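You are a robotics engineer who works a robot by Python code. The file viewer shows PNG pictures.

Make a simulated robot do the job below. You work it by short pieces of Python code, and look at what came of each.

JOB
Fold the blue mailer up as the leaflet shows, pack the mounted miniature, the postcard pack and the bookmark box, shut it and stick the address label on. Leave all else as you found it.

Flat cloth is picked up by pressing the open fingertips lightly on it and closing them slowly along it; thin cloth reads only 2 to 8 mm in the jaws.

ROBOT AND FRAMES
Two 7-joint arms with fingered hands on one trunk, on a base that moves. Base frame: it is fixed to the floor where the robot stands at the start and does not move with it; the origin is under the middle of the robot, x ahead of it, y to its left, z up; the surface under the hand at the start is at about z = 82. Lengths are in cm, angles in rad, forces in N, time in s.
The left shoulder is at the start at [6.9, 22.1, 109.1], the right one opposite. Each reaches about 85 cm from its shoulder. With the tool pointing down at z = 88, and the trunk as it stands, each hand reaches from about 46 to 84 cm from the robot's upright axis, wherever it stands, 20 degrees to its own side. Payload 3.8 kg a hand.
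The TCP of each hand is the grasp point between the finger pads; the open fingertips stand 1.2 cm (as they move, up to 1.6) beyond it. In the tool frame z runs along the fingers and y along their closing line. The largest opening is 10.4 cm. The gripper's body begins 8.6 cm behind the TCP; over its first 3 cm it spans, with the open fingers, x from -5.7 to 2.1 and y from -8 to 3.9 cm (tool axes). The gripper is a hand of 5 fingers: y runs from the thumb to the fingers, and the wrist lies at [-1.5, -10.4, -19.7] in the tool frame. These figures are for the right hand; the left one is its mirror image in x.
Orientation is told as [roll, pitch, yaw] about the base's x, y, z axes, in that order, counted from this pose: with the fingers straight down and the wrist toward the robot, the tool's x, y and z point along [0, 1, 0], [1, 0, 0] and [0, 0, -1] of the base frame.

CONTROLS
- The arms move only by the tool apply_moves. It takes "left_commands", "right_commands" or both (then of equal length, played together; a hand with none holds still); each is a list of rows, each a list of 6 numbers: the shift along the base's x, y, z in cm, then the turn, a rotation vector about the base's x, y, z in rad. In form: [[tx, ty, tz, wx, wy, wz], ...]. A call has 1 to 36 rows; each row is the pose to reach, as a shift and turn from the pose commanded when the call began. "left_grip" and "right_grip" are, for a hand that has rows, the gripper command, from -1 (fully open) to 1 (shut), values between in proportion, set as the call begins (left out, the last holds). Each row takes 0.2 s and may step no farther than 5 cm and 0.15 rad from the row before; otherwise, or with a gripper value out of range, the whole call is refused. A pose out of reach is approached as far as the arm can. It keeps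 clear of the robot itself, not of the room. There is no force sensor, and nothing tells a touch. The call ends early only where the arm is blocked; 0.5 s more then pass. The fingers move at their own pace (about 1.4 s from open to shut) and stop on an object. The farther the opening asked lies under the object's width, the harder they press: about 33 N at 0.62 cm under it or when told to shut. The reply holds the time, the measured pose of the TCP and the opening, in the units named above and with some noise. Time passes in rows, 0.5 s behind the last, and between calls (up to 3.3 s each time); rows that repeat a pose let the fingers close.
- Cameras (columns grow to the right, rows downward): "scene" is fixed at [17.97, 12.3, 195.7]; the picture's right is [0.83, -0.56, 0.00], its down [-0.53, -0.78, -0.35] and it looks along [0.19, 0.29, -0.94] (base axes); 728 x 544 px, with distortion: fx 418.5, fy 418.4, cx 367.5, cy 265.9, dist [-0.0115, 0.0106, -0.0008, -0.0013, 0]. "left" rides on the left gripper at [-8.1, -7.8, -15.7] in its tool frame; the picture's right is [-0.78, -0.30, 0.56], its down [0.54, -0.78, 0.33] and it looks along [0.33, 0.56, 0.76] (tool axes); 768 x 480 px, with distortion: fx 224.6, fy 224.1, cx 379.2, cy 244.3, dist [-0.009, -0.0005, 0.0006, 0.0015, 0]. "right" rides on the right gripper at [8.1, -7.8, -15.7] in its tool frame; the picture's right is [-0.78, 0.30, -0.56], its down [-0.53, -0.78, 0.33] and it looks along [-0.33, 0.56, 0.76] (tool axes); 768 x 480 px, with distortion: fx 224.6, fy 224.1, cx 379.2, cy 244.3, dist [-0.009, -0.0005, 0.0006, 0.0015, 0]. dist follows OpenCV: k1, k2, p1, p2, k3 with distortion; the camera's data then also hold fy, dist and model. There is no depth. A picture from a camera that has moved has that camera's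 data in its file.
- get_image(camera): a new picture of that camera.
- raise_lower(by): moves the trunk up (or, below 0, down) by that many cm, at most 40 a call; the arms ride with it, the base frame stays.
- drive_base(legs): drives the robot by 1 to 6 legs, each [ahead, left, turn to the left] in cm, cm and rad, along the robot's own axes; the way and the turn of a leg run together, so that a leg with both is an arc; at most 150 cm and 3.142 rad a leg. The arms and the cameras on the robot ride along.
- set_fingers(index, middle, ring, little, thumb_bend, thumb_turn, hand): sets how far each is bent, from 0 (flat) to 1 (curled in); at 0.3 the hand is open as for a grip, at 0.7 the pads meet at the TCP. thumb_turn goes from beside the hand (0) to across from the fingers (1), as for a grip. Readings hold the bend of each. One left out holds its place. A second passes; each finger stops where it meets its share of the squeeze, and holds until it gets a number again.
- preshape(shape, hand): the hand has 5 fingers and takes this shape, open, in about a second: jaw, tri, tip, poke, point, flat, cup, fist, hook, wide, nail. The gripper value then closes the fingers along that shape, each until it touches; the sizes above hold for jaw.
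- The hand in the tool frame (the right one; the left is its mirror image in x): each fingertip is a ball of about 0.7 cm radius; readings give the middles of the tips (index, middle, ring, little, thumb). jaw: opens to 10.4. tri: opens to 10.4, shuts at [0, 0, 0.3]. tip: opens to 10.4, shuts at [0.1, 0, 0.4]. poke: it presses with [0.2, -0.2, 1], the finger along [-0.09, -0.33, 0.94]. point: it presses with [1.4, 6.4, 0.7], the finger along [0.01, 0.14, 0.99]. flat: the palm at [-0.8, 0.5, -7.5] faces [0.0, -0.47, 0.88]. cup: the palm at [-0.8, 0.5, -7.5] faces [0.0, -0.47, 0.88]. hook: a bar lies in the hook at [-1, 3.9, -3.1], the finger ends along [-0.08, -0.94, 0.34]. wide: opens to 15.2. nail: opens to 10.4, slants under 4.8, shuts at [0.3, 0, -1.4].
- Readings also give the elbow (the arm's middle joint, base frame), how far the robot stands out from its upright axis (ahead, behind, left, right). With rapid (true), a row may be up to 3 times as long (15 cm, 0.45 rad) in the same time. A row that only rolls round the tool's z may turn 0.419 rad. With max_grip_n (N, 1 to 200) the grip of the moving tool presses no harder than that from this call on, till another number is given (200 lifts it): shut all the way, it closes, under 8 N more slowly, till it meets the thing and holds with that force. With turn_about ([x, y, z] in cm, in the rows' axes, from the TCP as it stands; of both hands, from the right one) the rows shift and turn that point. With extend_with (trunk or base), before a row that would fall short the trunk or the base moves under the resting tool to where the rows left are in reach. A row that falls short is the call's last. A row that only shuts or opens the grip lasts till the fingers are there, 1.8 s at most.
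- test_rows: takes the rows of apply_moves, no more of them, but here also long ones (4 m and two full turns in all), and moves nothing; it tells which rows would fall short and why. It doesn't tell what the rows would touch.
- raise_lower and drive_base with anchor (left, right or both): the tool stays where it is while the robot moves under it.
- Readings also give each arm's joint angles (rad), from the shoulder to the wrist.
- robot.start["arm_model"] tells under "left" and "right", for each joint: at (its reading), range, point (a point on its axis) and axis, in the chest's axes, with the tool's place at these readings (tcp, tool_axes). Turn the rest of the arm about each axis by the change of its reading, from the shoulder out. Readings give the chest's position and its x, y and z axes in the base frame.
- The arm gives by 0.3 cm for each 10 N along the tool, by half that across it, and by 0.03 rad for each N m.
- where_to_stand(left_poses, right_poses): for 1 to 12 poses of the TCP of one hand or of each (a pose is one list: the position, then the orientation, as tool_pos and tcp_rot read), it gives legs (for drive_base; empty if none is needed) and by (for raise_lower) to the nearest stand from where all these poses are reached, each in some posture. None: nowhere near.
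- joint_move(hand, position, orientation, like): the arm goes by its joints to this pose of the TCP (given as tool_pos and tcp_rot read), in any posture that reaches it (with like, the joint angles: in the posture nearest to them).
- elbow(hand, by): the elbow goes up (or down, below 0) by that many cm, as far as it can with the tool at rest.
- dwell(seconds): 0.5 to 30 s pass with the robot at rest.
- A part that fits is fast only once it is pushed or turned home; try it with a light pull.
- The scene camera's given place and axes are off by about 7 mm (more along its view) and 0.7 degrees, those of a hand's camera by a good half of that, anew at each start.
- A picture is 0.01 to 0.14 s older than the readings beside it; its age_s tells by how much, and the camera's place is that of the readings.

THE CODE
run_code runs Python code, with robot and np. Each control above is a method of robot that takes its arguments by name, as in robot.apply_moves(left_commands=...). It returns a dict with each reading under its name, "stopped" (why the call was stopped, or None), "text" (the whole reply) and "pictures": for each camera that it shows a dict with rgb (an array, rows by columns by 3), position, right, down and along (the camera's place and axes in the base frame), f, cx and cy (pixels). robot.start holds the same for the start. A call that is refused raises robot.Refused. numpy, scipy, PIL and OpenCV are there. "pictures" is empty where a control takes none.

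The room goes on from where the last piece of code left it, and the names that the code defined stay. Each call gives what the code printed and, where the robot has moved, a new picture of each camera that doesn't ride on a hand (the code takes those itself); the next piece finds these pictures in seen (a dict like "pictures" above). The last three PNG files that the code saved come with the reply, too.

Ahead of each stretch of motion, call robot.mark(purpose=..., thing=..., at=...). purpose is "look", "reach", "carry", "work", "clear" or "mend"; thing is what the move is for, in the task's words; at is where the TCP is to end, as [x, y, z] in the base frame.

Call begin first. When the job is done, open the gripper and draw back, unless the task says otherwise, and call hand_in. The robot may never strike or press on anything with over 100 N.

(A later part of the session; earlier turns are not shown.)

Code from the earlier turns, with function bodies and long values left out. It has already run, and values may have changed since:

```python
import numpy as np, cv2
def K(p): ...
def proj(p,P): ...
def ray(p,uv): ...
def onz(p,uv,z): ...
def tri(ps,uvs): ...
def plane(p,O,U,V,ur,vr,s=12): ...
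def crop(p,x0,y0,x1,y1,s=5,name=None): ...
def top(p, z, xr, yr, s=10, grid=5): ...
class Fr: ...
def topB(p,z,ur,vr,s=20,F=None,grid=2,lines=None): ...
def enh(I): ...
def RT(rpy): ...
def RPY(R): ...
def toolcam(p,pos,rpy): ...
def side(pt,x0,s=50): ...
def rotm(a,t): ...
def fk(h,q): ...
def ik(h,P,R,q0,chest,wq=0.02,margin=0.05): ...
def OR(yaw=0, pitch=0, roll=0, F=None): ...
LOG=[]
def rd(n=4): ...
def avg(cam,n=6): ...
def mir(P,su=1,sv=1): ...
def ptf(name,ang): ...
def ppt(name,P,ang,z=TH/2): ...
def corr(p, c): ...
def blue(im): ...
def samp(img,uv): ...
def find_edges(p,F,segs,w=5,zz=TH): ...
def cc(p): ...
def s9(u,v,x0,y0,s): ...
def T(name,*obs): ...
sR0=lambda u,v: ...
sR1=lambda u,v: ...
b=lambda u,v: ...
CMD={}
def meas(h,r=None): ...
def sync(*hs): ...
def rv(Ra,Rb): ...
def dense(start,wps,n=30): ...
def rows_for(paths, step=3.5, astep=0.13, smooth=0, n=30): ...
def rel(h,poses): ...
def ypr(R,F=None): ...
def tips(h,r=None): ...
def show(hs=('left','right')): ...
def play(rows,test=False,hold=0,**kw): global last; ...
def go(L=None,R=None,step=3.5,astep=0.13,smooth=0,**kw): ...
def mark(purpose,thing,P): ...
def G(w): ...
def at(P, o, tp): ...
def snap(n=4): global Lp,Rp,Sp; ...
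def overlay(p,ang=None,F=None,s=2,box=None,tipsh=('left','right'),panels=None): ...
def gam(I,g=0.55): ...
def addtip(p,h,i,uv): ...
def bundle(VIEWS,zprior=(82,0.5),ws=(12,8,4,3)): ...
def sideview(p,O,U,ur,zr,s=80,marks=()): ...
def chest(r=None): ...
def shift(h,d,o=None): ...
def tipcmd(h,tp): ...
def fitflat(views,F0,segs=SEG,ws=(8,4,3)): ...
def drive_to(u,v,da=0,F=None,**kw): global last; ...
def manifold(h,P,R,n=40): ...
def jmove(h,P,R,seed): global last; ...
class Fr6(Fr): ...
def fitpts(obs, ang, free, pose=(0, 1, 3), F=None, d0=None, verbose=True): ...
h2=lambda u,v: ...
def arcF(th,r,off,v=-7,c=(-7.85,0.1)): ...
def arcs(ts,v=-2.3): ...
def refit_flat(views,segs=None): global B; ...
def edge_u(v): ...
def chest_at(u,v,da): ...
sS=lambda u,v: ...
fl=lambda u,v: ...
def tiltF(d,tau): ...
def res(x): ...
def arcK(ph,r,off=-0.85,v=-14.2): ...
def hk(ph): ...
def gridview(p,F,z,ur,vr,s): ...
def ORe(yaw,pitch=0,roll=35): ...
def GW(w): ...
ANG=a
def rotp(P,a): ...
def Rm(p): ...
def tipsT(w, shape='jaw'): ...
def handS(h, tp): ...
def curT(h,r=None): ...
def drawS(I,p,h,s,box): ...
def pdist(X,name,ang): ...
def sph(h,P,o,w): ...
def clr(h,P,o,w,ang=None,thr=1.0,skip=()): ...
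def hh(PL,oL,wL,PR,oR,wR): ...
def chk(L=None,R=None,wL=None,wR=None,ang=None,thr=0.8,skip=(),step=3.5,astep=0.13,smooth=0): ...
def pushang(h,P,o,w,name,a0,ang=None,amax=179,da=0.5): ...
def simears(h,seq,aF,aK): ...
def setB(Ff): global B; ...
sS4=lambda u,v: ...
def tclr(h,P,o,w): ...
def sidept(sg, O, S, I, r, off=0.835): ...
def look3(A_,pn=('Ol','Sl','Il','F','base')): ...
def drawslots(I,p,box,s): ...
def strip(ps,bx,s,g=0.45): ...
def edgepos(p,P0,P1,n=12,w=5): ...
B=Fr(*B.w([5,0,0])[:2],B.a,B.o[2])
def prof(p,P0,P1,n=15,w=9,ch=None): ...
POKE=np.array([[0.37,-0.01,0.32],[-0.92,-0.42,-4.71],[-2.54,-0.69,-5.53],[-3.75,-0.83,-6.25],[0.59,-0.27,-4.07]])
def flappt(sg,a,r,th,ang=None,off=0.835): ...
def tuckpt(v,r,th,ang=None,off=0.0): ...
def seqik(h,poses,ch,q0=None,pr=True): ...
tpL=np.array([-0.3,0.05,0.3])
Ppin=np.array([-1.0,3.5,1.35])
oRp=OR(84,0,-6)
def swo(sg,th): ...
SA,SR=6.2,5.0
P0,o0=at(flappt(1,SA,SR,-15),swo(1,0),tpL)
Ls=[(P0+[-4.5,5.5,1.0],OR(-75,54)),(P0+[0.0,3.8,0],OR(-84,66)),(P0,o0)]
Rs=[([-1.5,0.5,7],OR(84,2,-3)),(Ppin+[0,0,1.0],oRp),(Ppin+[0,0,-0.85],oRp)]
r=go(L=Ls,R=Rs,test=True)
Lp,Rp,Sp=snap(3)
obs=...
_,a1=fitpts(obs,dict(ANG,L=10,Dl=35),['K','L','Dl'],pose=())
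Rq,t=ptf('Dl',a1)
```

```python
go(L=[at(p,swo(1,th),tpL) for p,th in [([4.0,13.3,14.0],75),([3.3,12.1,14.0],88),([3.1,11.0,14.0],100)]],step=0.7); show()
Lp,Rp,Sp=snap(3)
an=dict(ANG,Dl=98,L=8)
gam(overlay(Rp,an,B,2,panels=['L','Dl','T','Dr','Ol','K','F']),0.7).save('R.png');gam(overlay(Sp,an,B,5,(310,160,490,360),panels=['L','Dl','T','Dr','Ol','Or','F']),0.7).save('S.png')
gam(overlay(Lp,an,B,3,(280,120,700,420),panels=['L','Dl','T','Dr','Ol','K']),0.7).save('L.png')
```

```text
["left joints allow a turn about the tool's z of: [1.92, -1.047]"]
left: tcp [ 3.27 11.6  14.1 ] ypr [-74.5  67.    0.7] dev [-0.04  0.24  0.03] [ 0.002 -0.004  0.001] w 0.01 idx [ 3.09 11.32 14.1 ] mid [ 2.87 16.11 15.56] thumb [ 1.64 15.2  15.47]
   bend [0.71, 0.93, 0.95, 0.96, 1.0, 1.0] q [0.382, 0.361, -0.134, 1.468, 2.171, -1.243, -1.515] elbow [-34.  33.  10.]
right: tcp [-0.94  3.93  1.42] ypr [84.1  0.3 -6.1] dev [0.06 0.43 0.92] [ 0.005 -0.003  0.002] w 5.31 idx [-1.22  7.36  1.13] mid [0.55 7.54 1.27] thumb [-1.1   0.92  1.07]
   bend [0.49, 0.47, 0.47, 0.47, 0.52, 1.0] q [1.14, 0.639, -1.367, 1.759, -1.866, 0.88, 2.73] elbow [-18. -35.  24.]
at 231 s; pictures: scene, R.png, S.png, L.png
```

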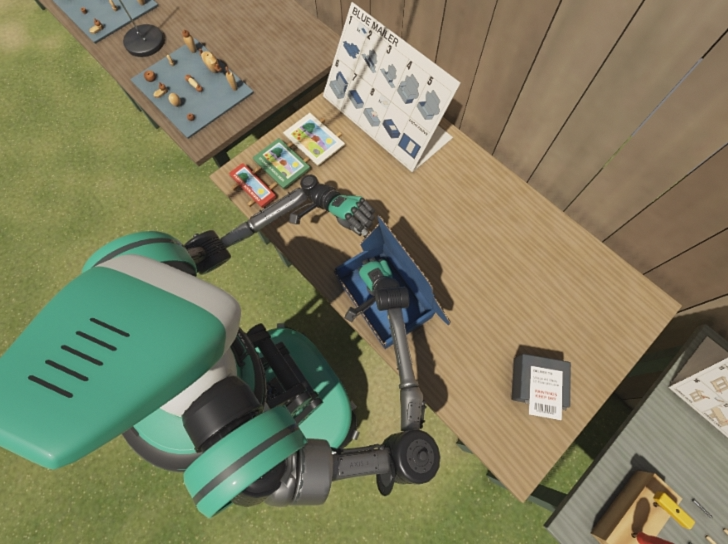

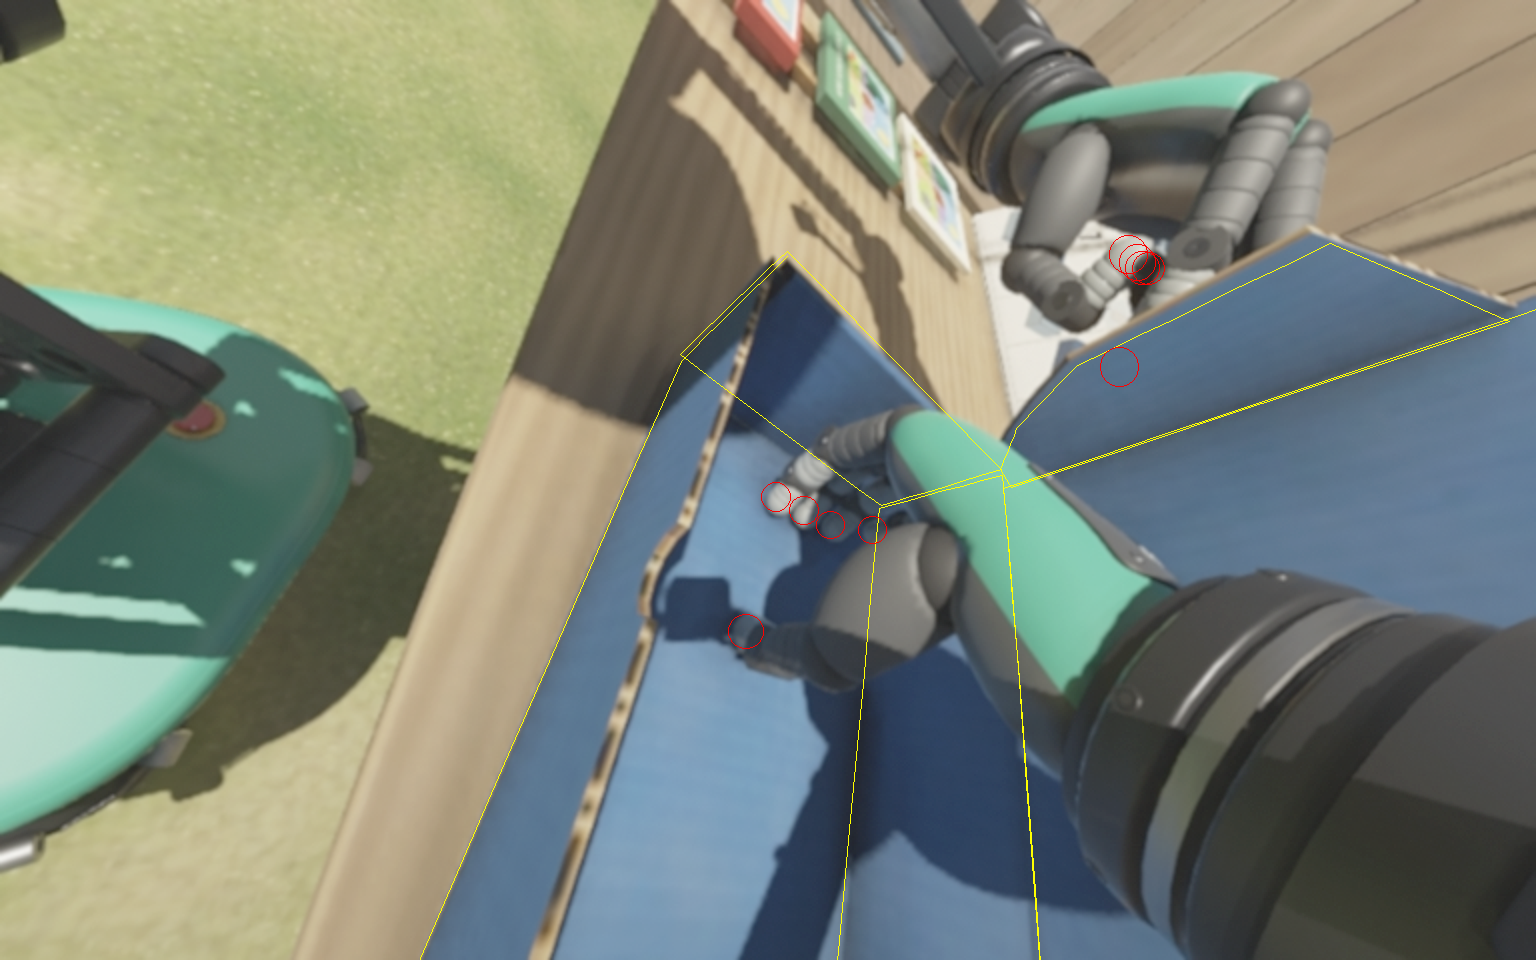

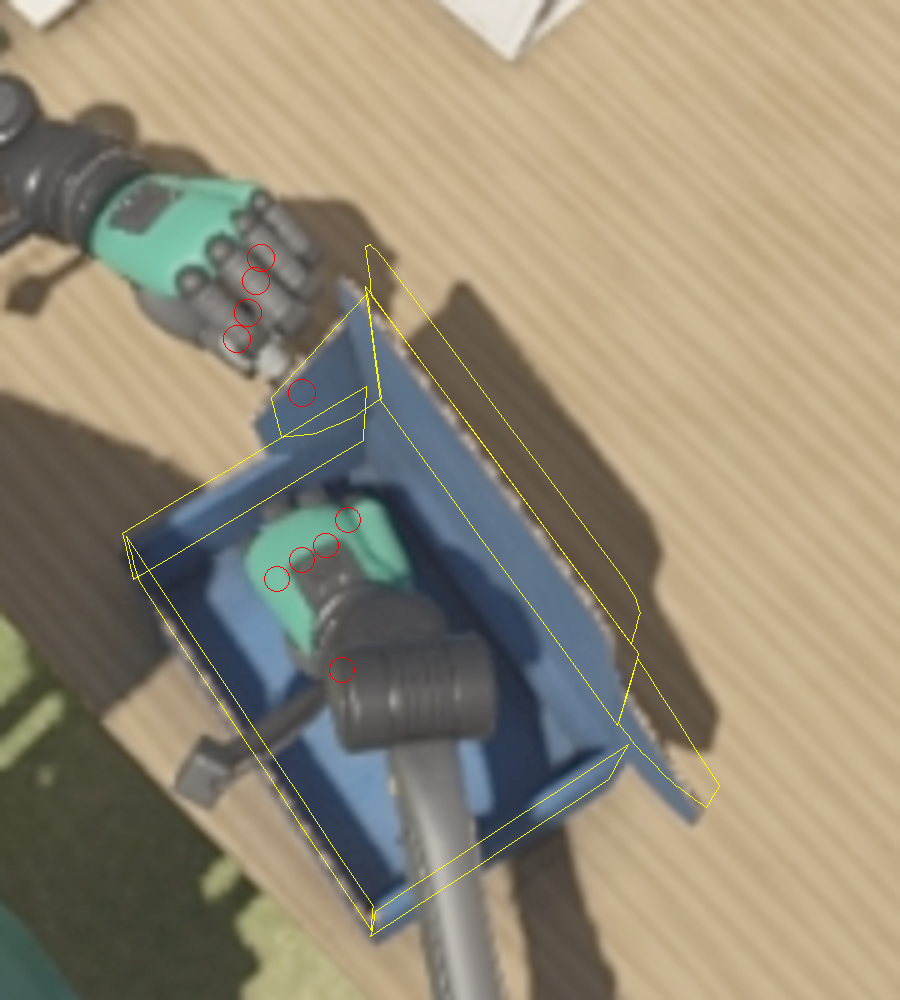

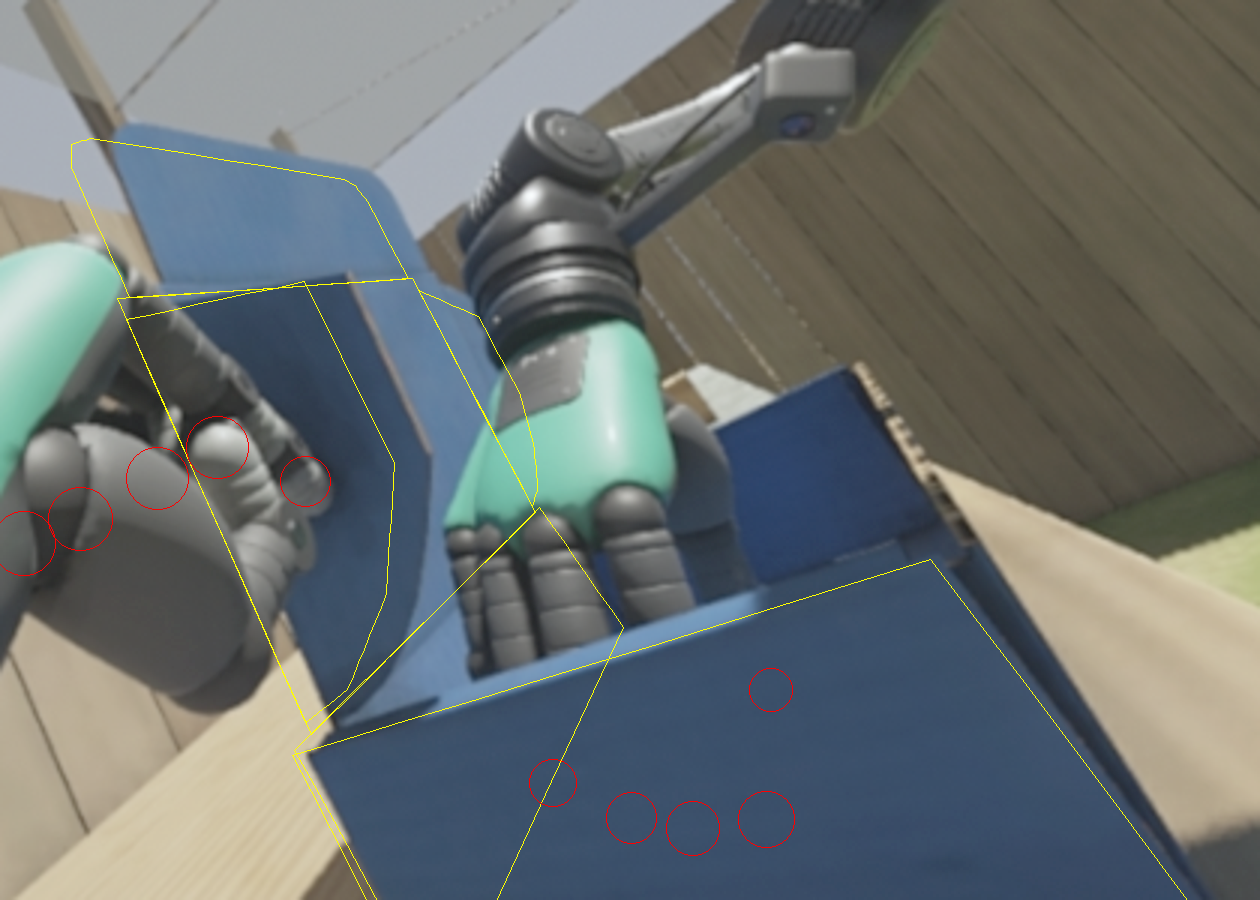

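```python
mark('reach','mailer: tuck flap',[3,14,33])
Ls=[([3.6,16.2,14.3],swo(1,95)),([2.5,20,19],OR(-60,55)),([1,19,27],OR(-35,38))]
go(L=Ls,step=[1.6,3,3.5],smooth=6)
last=robot.preshape(shape='jaw',hand='left'); LOG.append(last); show()
Lp,Rp,Sp=snap(4)
an=dict(ANG,Dl=55,L=-1)
gam(overlay(Rp,an,B,2,panels=['L','Dl','T','Dr','Ol','K','F']),0.7).save('R.png');gam(overlay(Sp,an,B,5,(310,160,490,360),panels=['L','Dl','T','Dr','Ol','Or','F']),0.7).save('S.png')
gam(overlay(Lp,an,B,2,panels=['L','Dl','T','Dr','Ol','K','Or','F']),0.7).save('L.png')
```

```text
["left joints allow a turn about the tool's z of: [3.316, -1.571]"]
left: tcp [ 0.84 19.09 27.09] ypr [-35.   38.2  -0.1] dev [-0.16  0.09  0.09] [-0.003 -0.003  0.   ] w 9.54 idx [ 4.25 16.19 29.99] mid [ 5.   17.53 29.97] thumb [-2.58 21.42 23.45]
   bend [0.33, 0.36, 0.34, 0.41, 0.33, 0.98] q [0.284, 1.124, -0.049, 2.313, 1.213, -0.66, 0.11] elbow [-40.  49.  24.]
right: tcp [-0.94  3.9   1.43] ypr [84.1  0.3 -6.1] dev [0.06 0.4  0.93] [ 0.005 -0.003  0.002] w 5.31 idx [-1.22  7.33  1.14] mid [0.56 7.51 1.28] thumb [-1.1   0.89  1.08]
   bend [0.49, 0.47, 0.47, 0.47, 0.52, 1.0] q [1.141, 0.639, -1.367, 1.761, -1.868, 0.881, 2.731] elbow [-18. -35.  24.]
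at 235 s; pictures: scene, R.png, S.png, L.png
```

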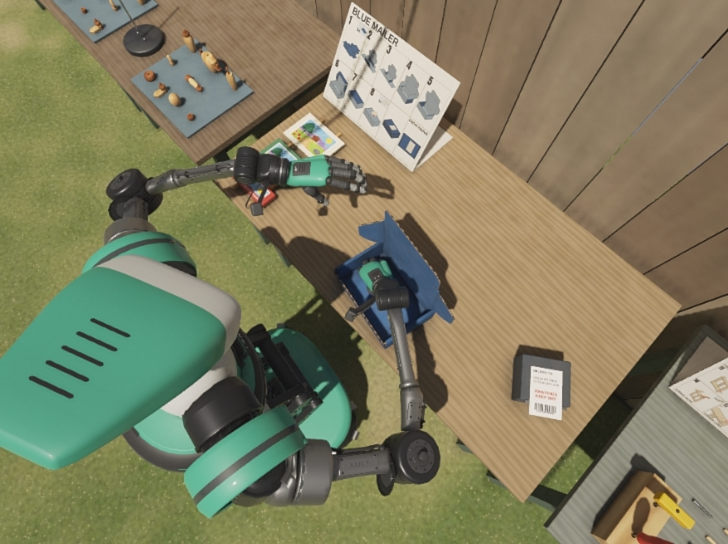

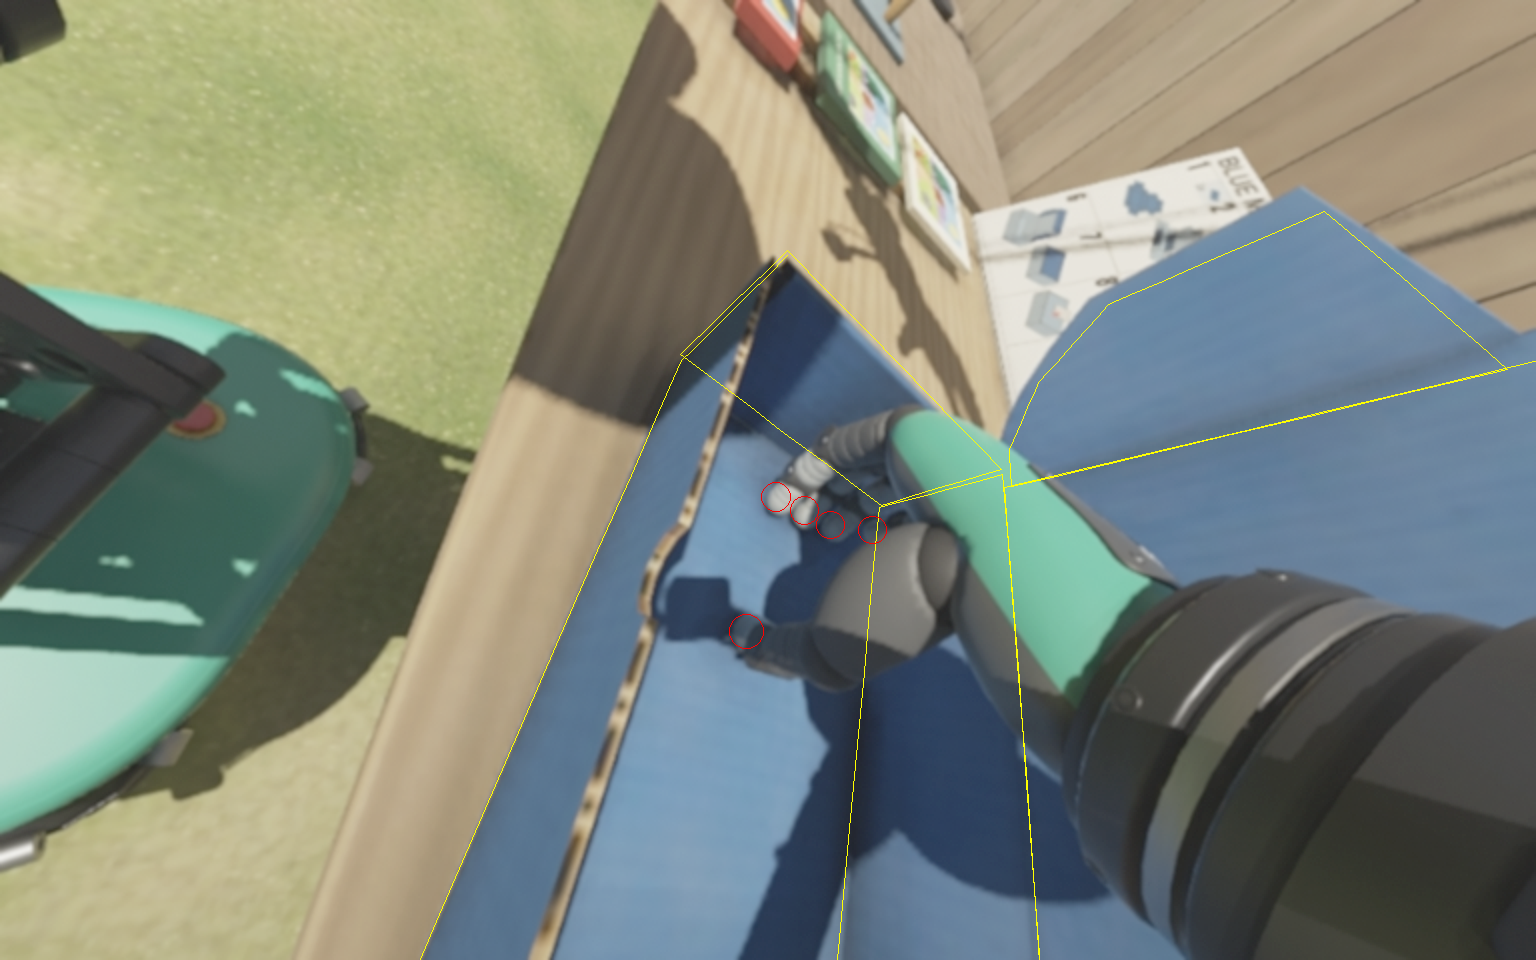

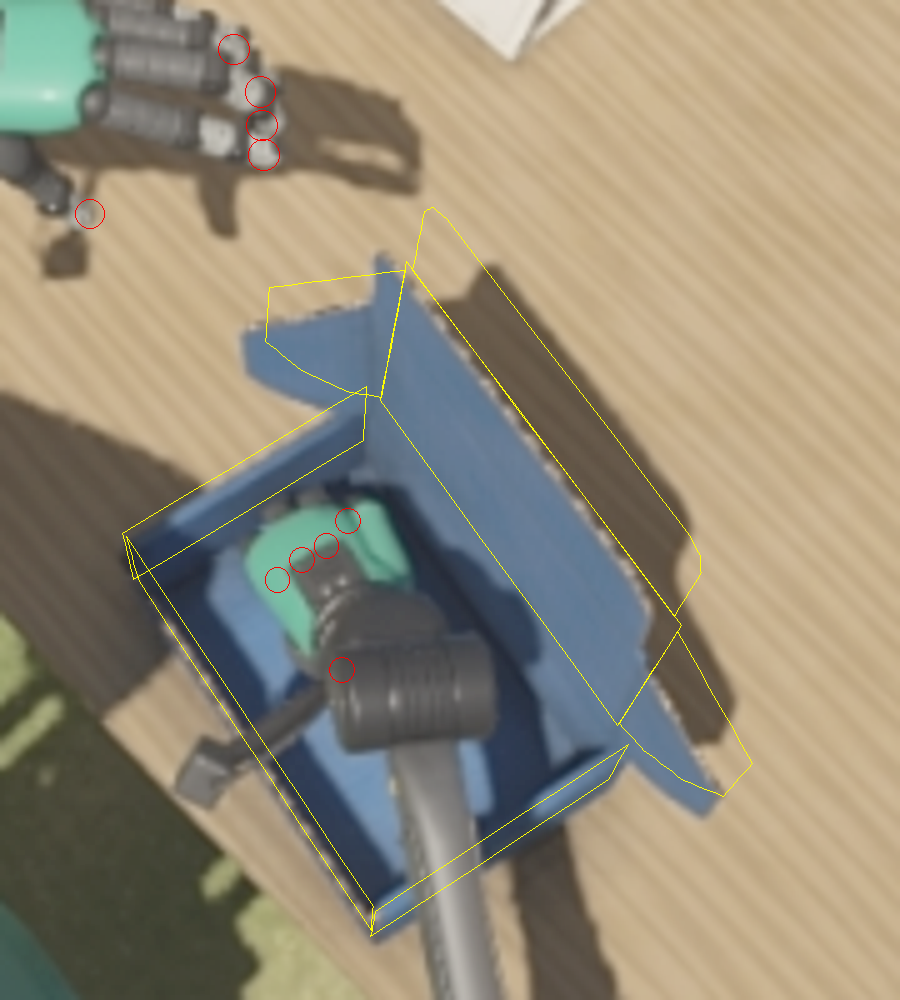

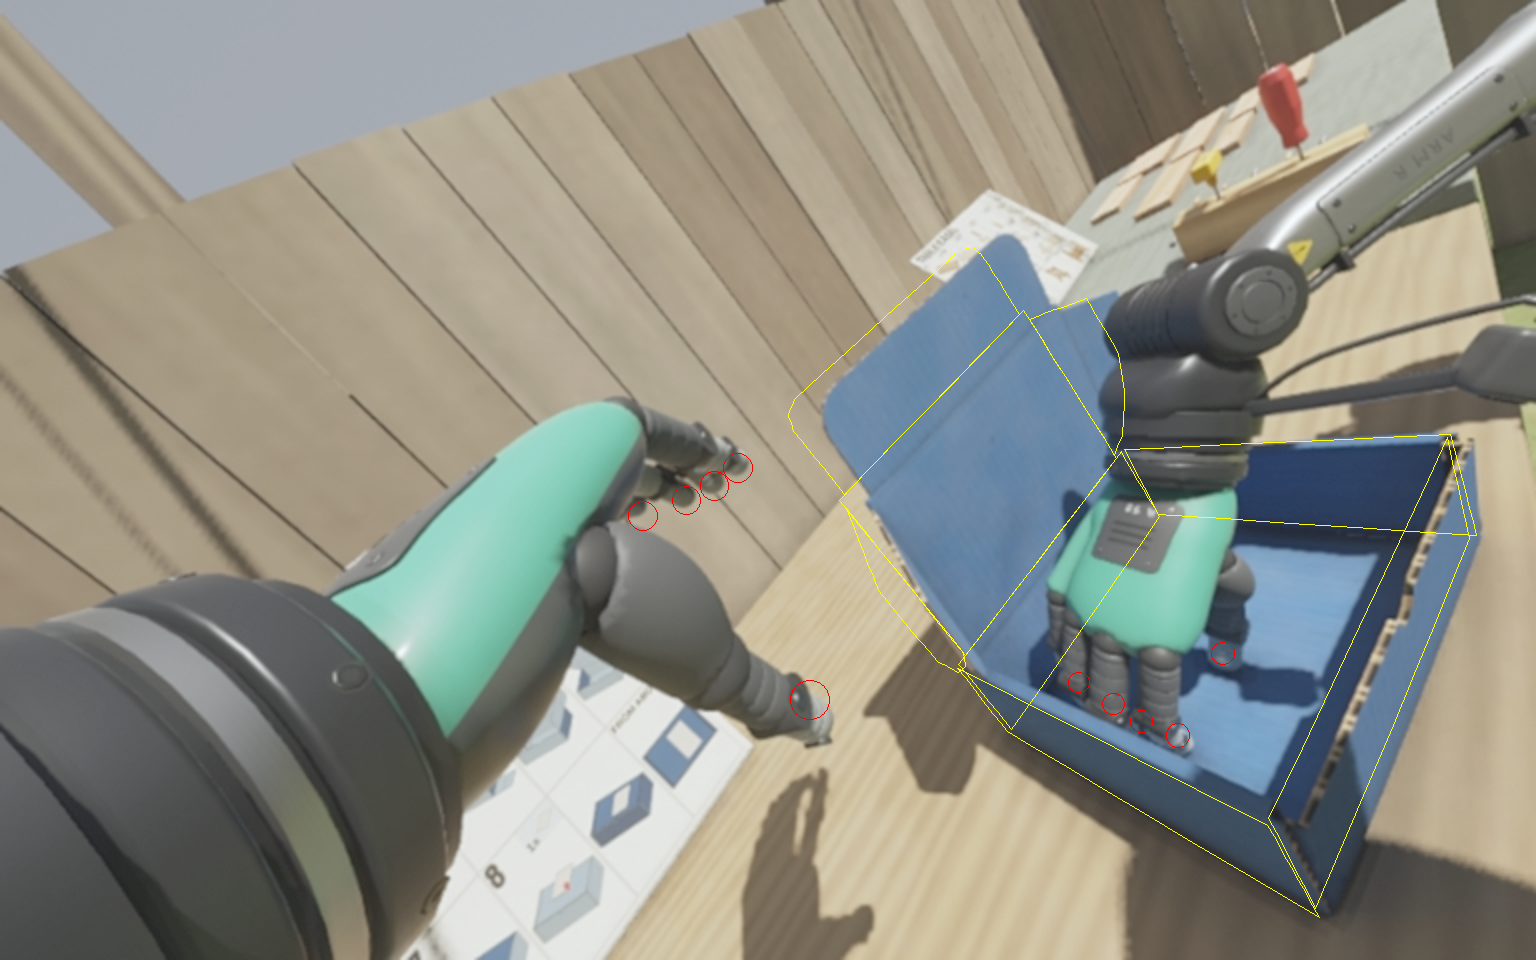

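```python
sc=lambda u,v:s9(u,v,310,160,5)
obs=[(Sp,'Dl',(27.4,17.6),sc(242,333)),(Sp,'Dl',(21.7,17.6),sc(248,375)),(Sp,'Dr',(27.4,-17.6),sc(722,797)),(Sp,'Dr',(21.7,-17.6),sc(703,817)),
(Lp,'L',(30.6,11.05),h2(866,503)),(Lp,'L',(30.6,-11.05),h2(1052,305)),(Lp,'Dr',(27.4,-17.6),h2(1117,292)),(Lp,'Ol',(7.9,19.78),h2(962,675)),(Lp,'Ol',(-7.9,12.2),h2(1333,915)),(Lp,'Ol',(-7.9,19.78),h2(1285,825)),(Lp,'F',(-15.35,-11.88),h2(1470,440)),(Lp,'F',(-15.35,11.88),h2(1313,828)),(Lp,'T',(37.05,10.05),h2(824,415)),(Lp,'T',(37.05,-10.05),h2(1008,234)),
(Rp,'Dl',(27.4,17.6),h2(1302,187)),(Rp,'Dl',(21.7,17.6),h2(1092,298)),(Rp,'Dl',(29.8,11.05),h2(1520,332)),(Rp,'F',(-15.35,11.88),h2(773,262))]
F1,a1=fitpts(obs,dict(ANG,L=3,Dl=58,T=0),['K','L','Dl','F','T'])
gam(overlay(Lp,a1,F1,2,panels=['L','Dl','T','Dr','Ol','K','Or','F']),0.7).save('L.png')
```

```text
pose [-0.29 -0.31  0.    0.2   0.    0.  ] {'K': 89.9, 'L': 2.0, 'Dl': 62.2, 'F': 85.6, 'T': 2.9} res [ 0.2 -0.7  0.3  0.2  1.  -1.8  0.9 -0.6 -3.1 -2.4 -0.8 -2.9 -3.6 -1.7  0.9 -4.1  0.4  1.  -0.8 -0.5  0.9 -3.8 -6.1 -1.6 -5.1 -5.5  0.2 -4.5  0.
 -2.4 -5.6  0.5 -0.4 -0.1 -1.7 -8.2]
at 235 s; pictures: L.png
```

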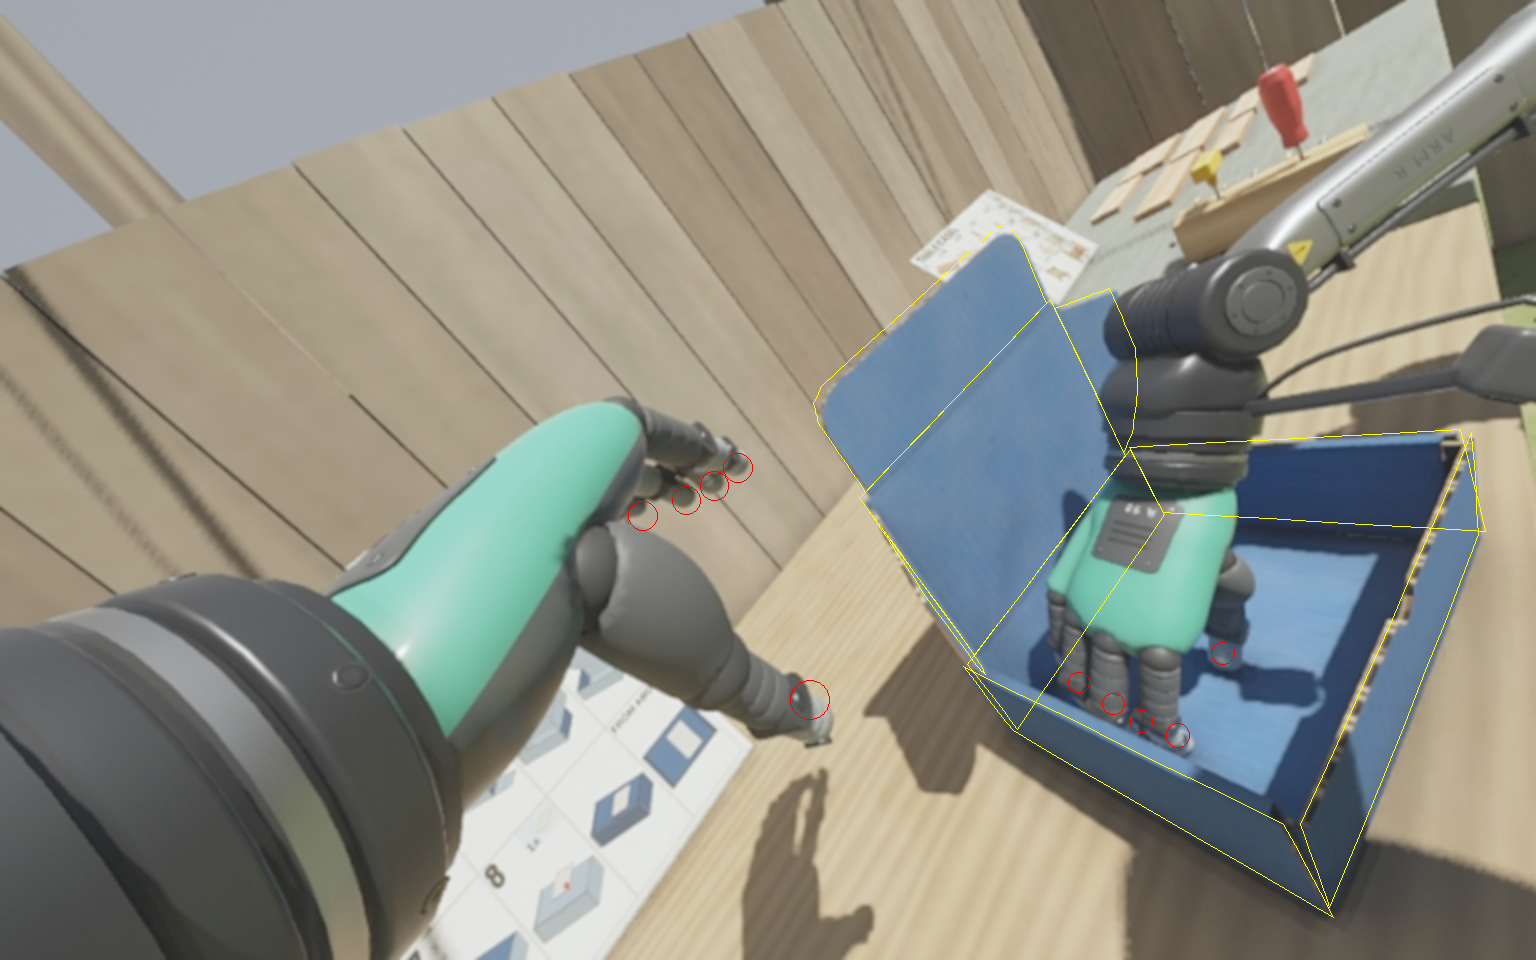

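```python
setB(F1); ANG.update(K=89.5,L=2.3,Dl=62,F=86,T=1.5)
oR2=OR(84,0,18); Pp2=at([-0.8,-2.5,0.9],oR2,[0.3,0,0.3])[0]; print(Pp2, np.round(B.R.T@oR2@np.array([-1.5,-10.4,-19.7]),1))
print(clr('right',Pp2,oR2,curT('right'),dict(ANG,T=100,L=8),2.5))
TV,TR=4.5,5.6
def tko(th): return OR(0,24+0.55*th,0)
def tkp(th):
    return at(tuckpt(TV,TR,th,dict(ANG,L=ANG['L']+3*min(1,th/25))),tko(th),[-0.2,0,0.3])
for th in (0,15,30,50,75,100):
    P,o=tkp(th); print(th,np.round(P,1),clr('left',P,o,0.3,dict(ANG,T=th,L=ANG['L']+3*min(1,th/25)),1.0),hh(P,o,0.3,Pp2,oR2,curT('right')),hh(P,o,10.4,Pp2,oR2,curT('right')))
P0,o0=tkp(1.5)
Ls=[([3,12,34.5],OR(-15,30)),(P0+[-0.6,0.5,5.0],o0),(P0,o0)]
Rs=[(B.l(meas('right')[0])+[0,-0.5,0.8],oRp),(Pp2+[0,0,0.7],oR2),(Pp2+[0,0,-0.5],oR2)]
chk(L=Ls,R=Rs,wL=5.0,thr=1.0)
Ls2=Ls+[tkp(t) for t in (15,30,50,75,100)]
go(L=Ls2,R=Rs+[Rs[-1]]*5,test=True);
```

```text
[-0.424 -2.54   1.093] [  6.4 -11.1  18.3]
['base:RINGtip -0.67', 'K:palm -0.13', 'L:wrist -2.04', 'T:wrist 0.43', 'Dr:wrist -3.83', 'z:RINGtip -0.38']
0 [ 7.   4.7 28.8] ['T:LITtip -0.12'] (np.float64(15.5), 'IDXtip', 'wrist') (np.float64(14.4), 'THUMBtip', 'cam')
15 [ 4.9  4.7 28.4] ['T:IDXtip 0.01'] (np.float64(15.3), 'IDXtip', 'wrist') (np.float64(13.5), 'THUMBtip', 'cam')
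30 [ 3.1  4.7 27.7] ['T:IDXtip 0.02'] (np.float64(14.2), 'thumb', 'cam') (np.float64(12.8), 'THUMBtip', 'cam')
50 [ 1.7  4.7 26.3] ['T:MIDtip 0.01'] (np.float64(12.9), 'thumb', 'cam') (np.float64(11.7), 'THUMBtip', 'palm')
75 [ 0.8  4.7 24. ] ['T:MIDtip -0.04'] (np.float64(11.7), 'thumb', 'cam') (np.float64(9.1), 'THUMBtip', 'palm')
100 [ 0.8  4.7 21.5] ['T:MIDtip -0.11'] (np.float64(9.8), 'thumb', 'palm') (np.float64(6.5), 'THUMBtip', 'palm')
 0 L[ 1.9 17.  29.4]  []  R[-0.7  3.8  1. ]  ['base:THUMBtip -0.17', 'z:THUMBtip 0.11']   
 1 L[ 2.4 14.7 31.8]  []  R[-0.7  3.8  1.6]  ['base:THUMBtip 0.38', 'z:THUMBtip 0.66']   
 2 L[ 2.9 12.3 34.1]  []  R[-0.6  3.7  2.1]  ['base:THUMBtip 0.93']   
 3 L[ 3.8 10.3 34.3]  []  R[-0.6  2.1  2.1]  ['base:THUMBtip 0.88']   
 4 L[ 4.8  8.2 34.1]  []  R[-0.5  0.3  2. ]  ['base:MIDtip 0.68', 'L:wrist 0.91', 'Dr:wrist 0.94']   
 5 L[ 5.7  6.2 33.9]  []  R[-0.5 -1.6  1.9]  ['base:RINGtip 0.26', 'K:lit 0.47', 'L:wrist -1.07', 'T:wrist -0.08', 'Dr:wrist -1.51', 'z:RINGtip 0.54']   
 6 L[ 6.4  5.  32.1]  []  R[-0.4 -2.5  1.4]  ['base:RINGtip -0.37', 'K:palm -0.08', 'L:wrist -1.19', 'T:wrist 0.59', 'Dr:wrist -2.66', 'z:RINGtip -0.08']   
 7 L[ 6.8  4.7 28.8]  []  R[-0.4 -2.5  0.6]  ['base:MIDtip -0.76', 'K:palm -0.17', 'L:wrist -1.17', 'Dr:wrist -2.63', 'z:RINGtip -0.88']   
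left [ 1.81  0.58 -1.52  2.05  0.67 -1.46  1.45]
right [ 1.29  0.67 -1.52  1.43 -1.15  1.04  2.36]
15 rows: every row is in reach
left fingertips at the last pose, as now bent (base frame): [[41.1, 42.0, 109.3], [41.2, 43.7, 109.3], [40.9, 45.3, 109.4], [39.0, 46.9, 109.5], [38.8, 42.6, 97.8]]
right fingertips at the last pose, as now bent (base frame): [[38.0, 38.9, 82.6], [39.7, 39.0, 82.1], [41.3, 38.8, 81.8], [43.2, 38.8, 82.5], [37.9, 32.4, 82.4]]
at 235 s; pictures: scene
```

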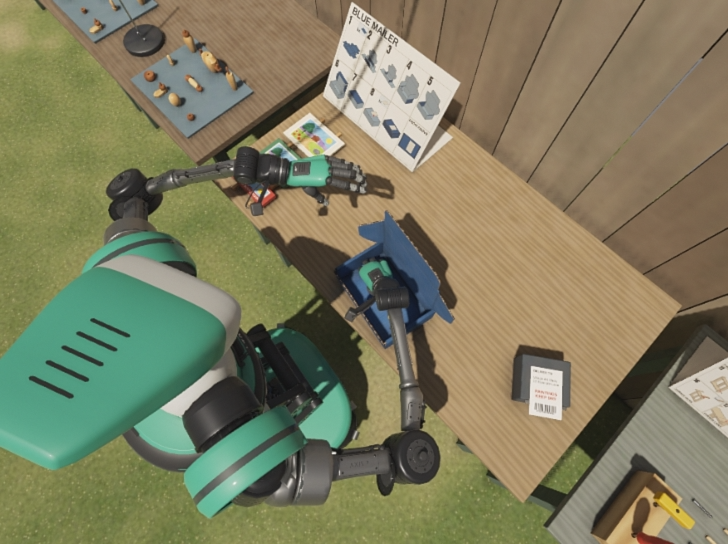

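```python
for yw,pt,rl in [(84,0,-24),(90,5,-24),(95,10,-26)]:
    oR2=OR(yw,pt,rl); tt=curT('right'); tw=(tt@(B.R.T@oR2).T); Pp2=np.array([-0.8,-2.5,0.9-tw[:,2].min()])
    print(yw,pt,rl,Pp2,np.round(tw[:,2]+Pp2[2],2), np.round(Pp2+B.R.T@oR2@np.array([-1.5,-10.4,-19.7]),1))
    print(clr('right',Pp2,oR2,curT('right'),dict(ANG,T=100,L=8),2.5))
    print([hh(*tkp(th),10.4 if th>90 else 0.3,Pp2,oR2,curT('right')) for th in (50,75,100)])
    go(R=[(B.l(meas('right')[0])+[0,-0.5,0.8],oRp),(Pp2+[0,0,0.7],oR2),(Pp2+[0,0,-0.5],oR2)],test=True)
    seqik('right',[('now',B.l(CMD['right'][0]),CMD['right'][1]),('pin',Pp2,oR2)],chest())
```

```text
84 0 -24 [-0.8   -2.5    1.388] [0.9  1.57 2.43 4.23 1.11] [ -8.5 -12.1  20. ]
['base:IDXtip 0.02', 'F:thumb 1.87', 'z:IDXtip 0.30']
[(np.float64(9.6), 'cam', 'wrist'), (np.float64(7.2), 'cam', 'wrist'), (np.float64(2.7), 'cam', 'cam')]
4 rows: every row is in reach
right fingertips at the last pose, as now bent (base frame): [[37.9, 38.9, 82.5], [39.5, 39.0, 83.2], [40.8, 38.8, 84.1], [41.8, 39.0, 85.8], [37.8, 32.4, 82.8]]
  now        e 0.0 q [ 0.85  0.55 -1.03  1.75 -2.03  1.08  2.62] elbow [-22. -33.  18.]
  pin        e 0.0 q [ 0.37  0.56 -0.6   2.04 -2.39  1.14  2.36] elbow [-31. -35.  12.]
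90 5 -24 [-0.8   -2.5    1.437] [1.25 1.94 2.8  4.63 0.9 ] [ -7.4 -14.5  19.1]
['base:THUMBtip 0.02', 'F:thumb 2.05', 'z:THUMBtip 0.30']
[(np.float64(12.1), 'cam', 'wrist'), (np.float64(9.8), 'cam', 'wrist'), (np.float64(5.3), 'cam', 'cam')]
4 rows: every row is in reach
right fingertips at the last pose, as now bent (base frame): [[37.5, 38.9, 82.8], [39.1, 39.1, 83.5], [40.4, 39.0, 84.4], [41.4, 39.1, 86.2], [38.1, 32.5, 82.5]]
  now        e 0.0 q [ 0.85  0.55 -1.03  1.75 -2.03  1.08  2.62] elbow [-22. -33.  18.]
  pin        e 0.0 q [ 0.42  0.68 -0.65  2.01 -2.15  0.99  2.24] elbow [-31. -37.  14.]
95 10 -26 [-0.8   -2.5    1.687] [1.78 2.55 3.45 5.32 0.9 ] [ -6.9 -16.5  18. ]
['base:THUMBtip 0.02', 'F:palm 1.93', 'Sr:thumb 2.25', 'Ir:thumb 2.25', 'z:THUMBtip 0.30']
[(np.float64(13.6), 'thumb', 'palm'), (np.float64(11.1), 'thumb', 'palm'), (np.float64(5.5), 'THUMBtip', 'lit')]
5 rows: every row is in reach
right fingertips at the last pose, as now bent (base frame): [[37.3, 38.9, 83.3], [38.8, 39.1, 84.1], [40.1, 39.1, 85.1], [41.0, 39.1, 86.9], [38.3, 32.6, 82.5]]
  now        e 0.0 q [ 0.85  0.55 -1.03  1.75 -2.03  1.08  2.62] elbow [-22. -33.  18.]
  pin        e 0.0 q [ 0.47  0.79 -0.72  1.98 -1.93  0.82  2.09] elbow [-30. -40.  16.]
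at 235 s; pictures: scene
```

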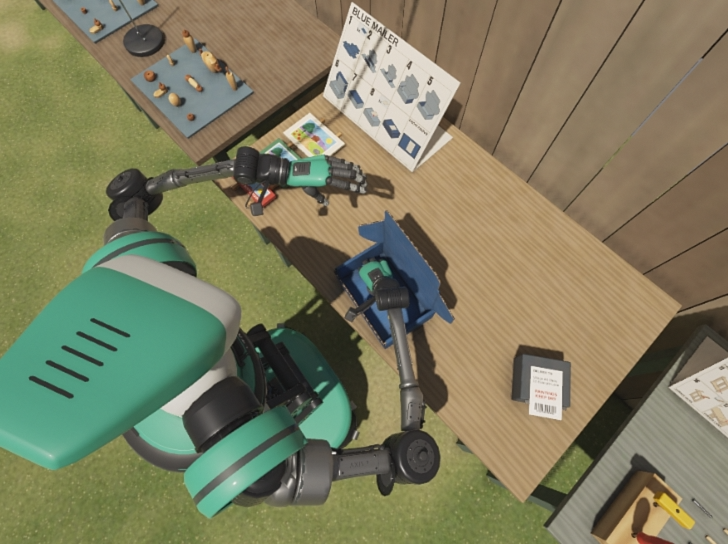

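```python
oR2=OR(91,2,-23); tw=(curT('right')@(B.R.T@oR2).T); Pp2=np.array([-0.8,-3.5,0.9-tw[:,2].min()])
P0,o0=tkp(1.5); P0=P0+[0.15,0,0]
Ls=[([3,12,34.5],OR(-15,30)),(P0+[-0.6,0.5,5.0],o0),(P0,o0)]
Rs=[(B.l(meas('right')[0])+[0,-0.5,1.0],oRp),(Pp2+[0,0,0.9],oR2),(Pp2+[0,0,-0.5],oR2)]
mark('reach','mailer: tuck flap',P0)
go(L=Ls,R=Rs,left_grip=G(4.0),max_grip_n=200,step=[3.5,3.5,2.0]); show()
Lp,Rp,Sp=snap(3)
gam(overlay(Lp,ANG,B,3,(240,120,700,440),panels=['L','Dl','T','Dr','Ol','K','Or','F']),0.7).save('L.png');gam(overlay(Rp,ANG,B,2,panels=['L','Dl','T','Dr','Ol','K','F']),0.7).save('R.png')
```

```text
["left joints allow a turn about the tool's z of: [4.014, -0.524]", "right joints allow a turn about the tool's z of: [0.698, -4.712]"]
left: tcp [ 6.87  4.74 28.71] ypr [ 0.1 24.9  0.1] dev [-0.1   0.04 -0.04] [ 0.001 -0.002  0.002] w 4.05 idx [ 9.43  4.16 29.45] mid [ 9.47  5.82 29.43] thumb [ 4.49  4.75 27.16]
   bend [0.55, 0.55, 0.54, 0.55, 0.53, 1.0] q [1.187, 0.368, -0.916, 2.049, 0.255, -1.707, 0.969] elbow [-18.  33.  24.]
right: tcp [-0.96 -3.42  1.4 ] ypr [ 90.7   2.1 -23.4] dev [-0.16  0.08  0.62] [ 0.001 -0.008 -0.006] w 6.04 idx [-1.27  0.18  1.03] mid [0.12 0.32 1.7 ] thumb [-0.72 -7.42  1.05]
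   bend [0.48, 0.47, 0.47, 0.47, 0.47, 1.0] q [1.059, 0.958, -1.377, 2.019, -2.021, 0.658, 2.538] elbow [-24. -43.  25.]
at 237 s; pictures: scene, L.png, R.png
```

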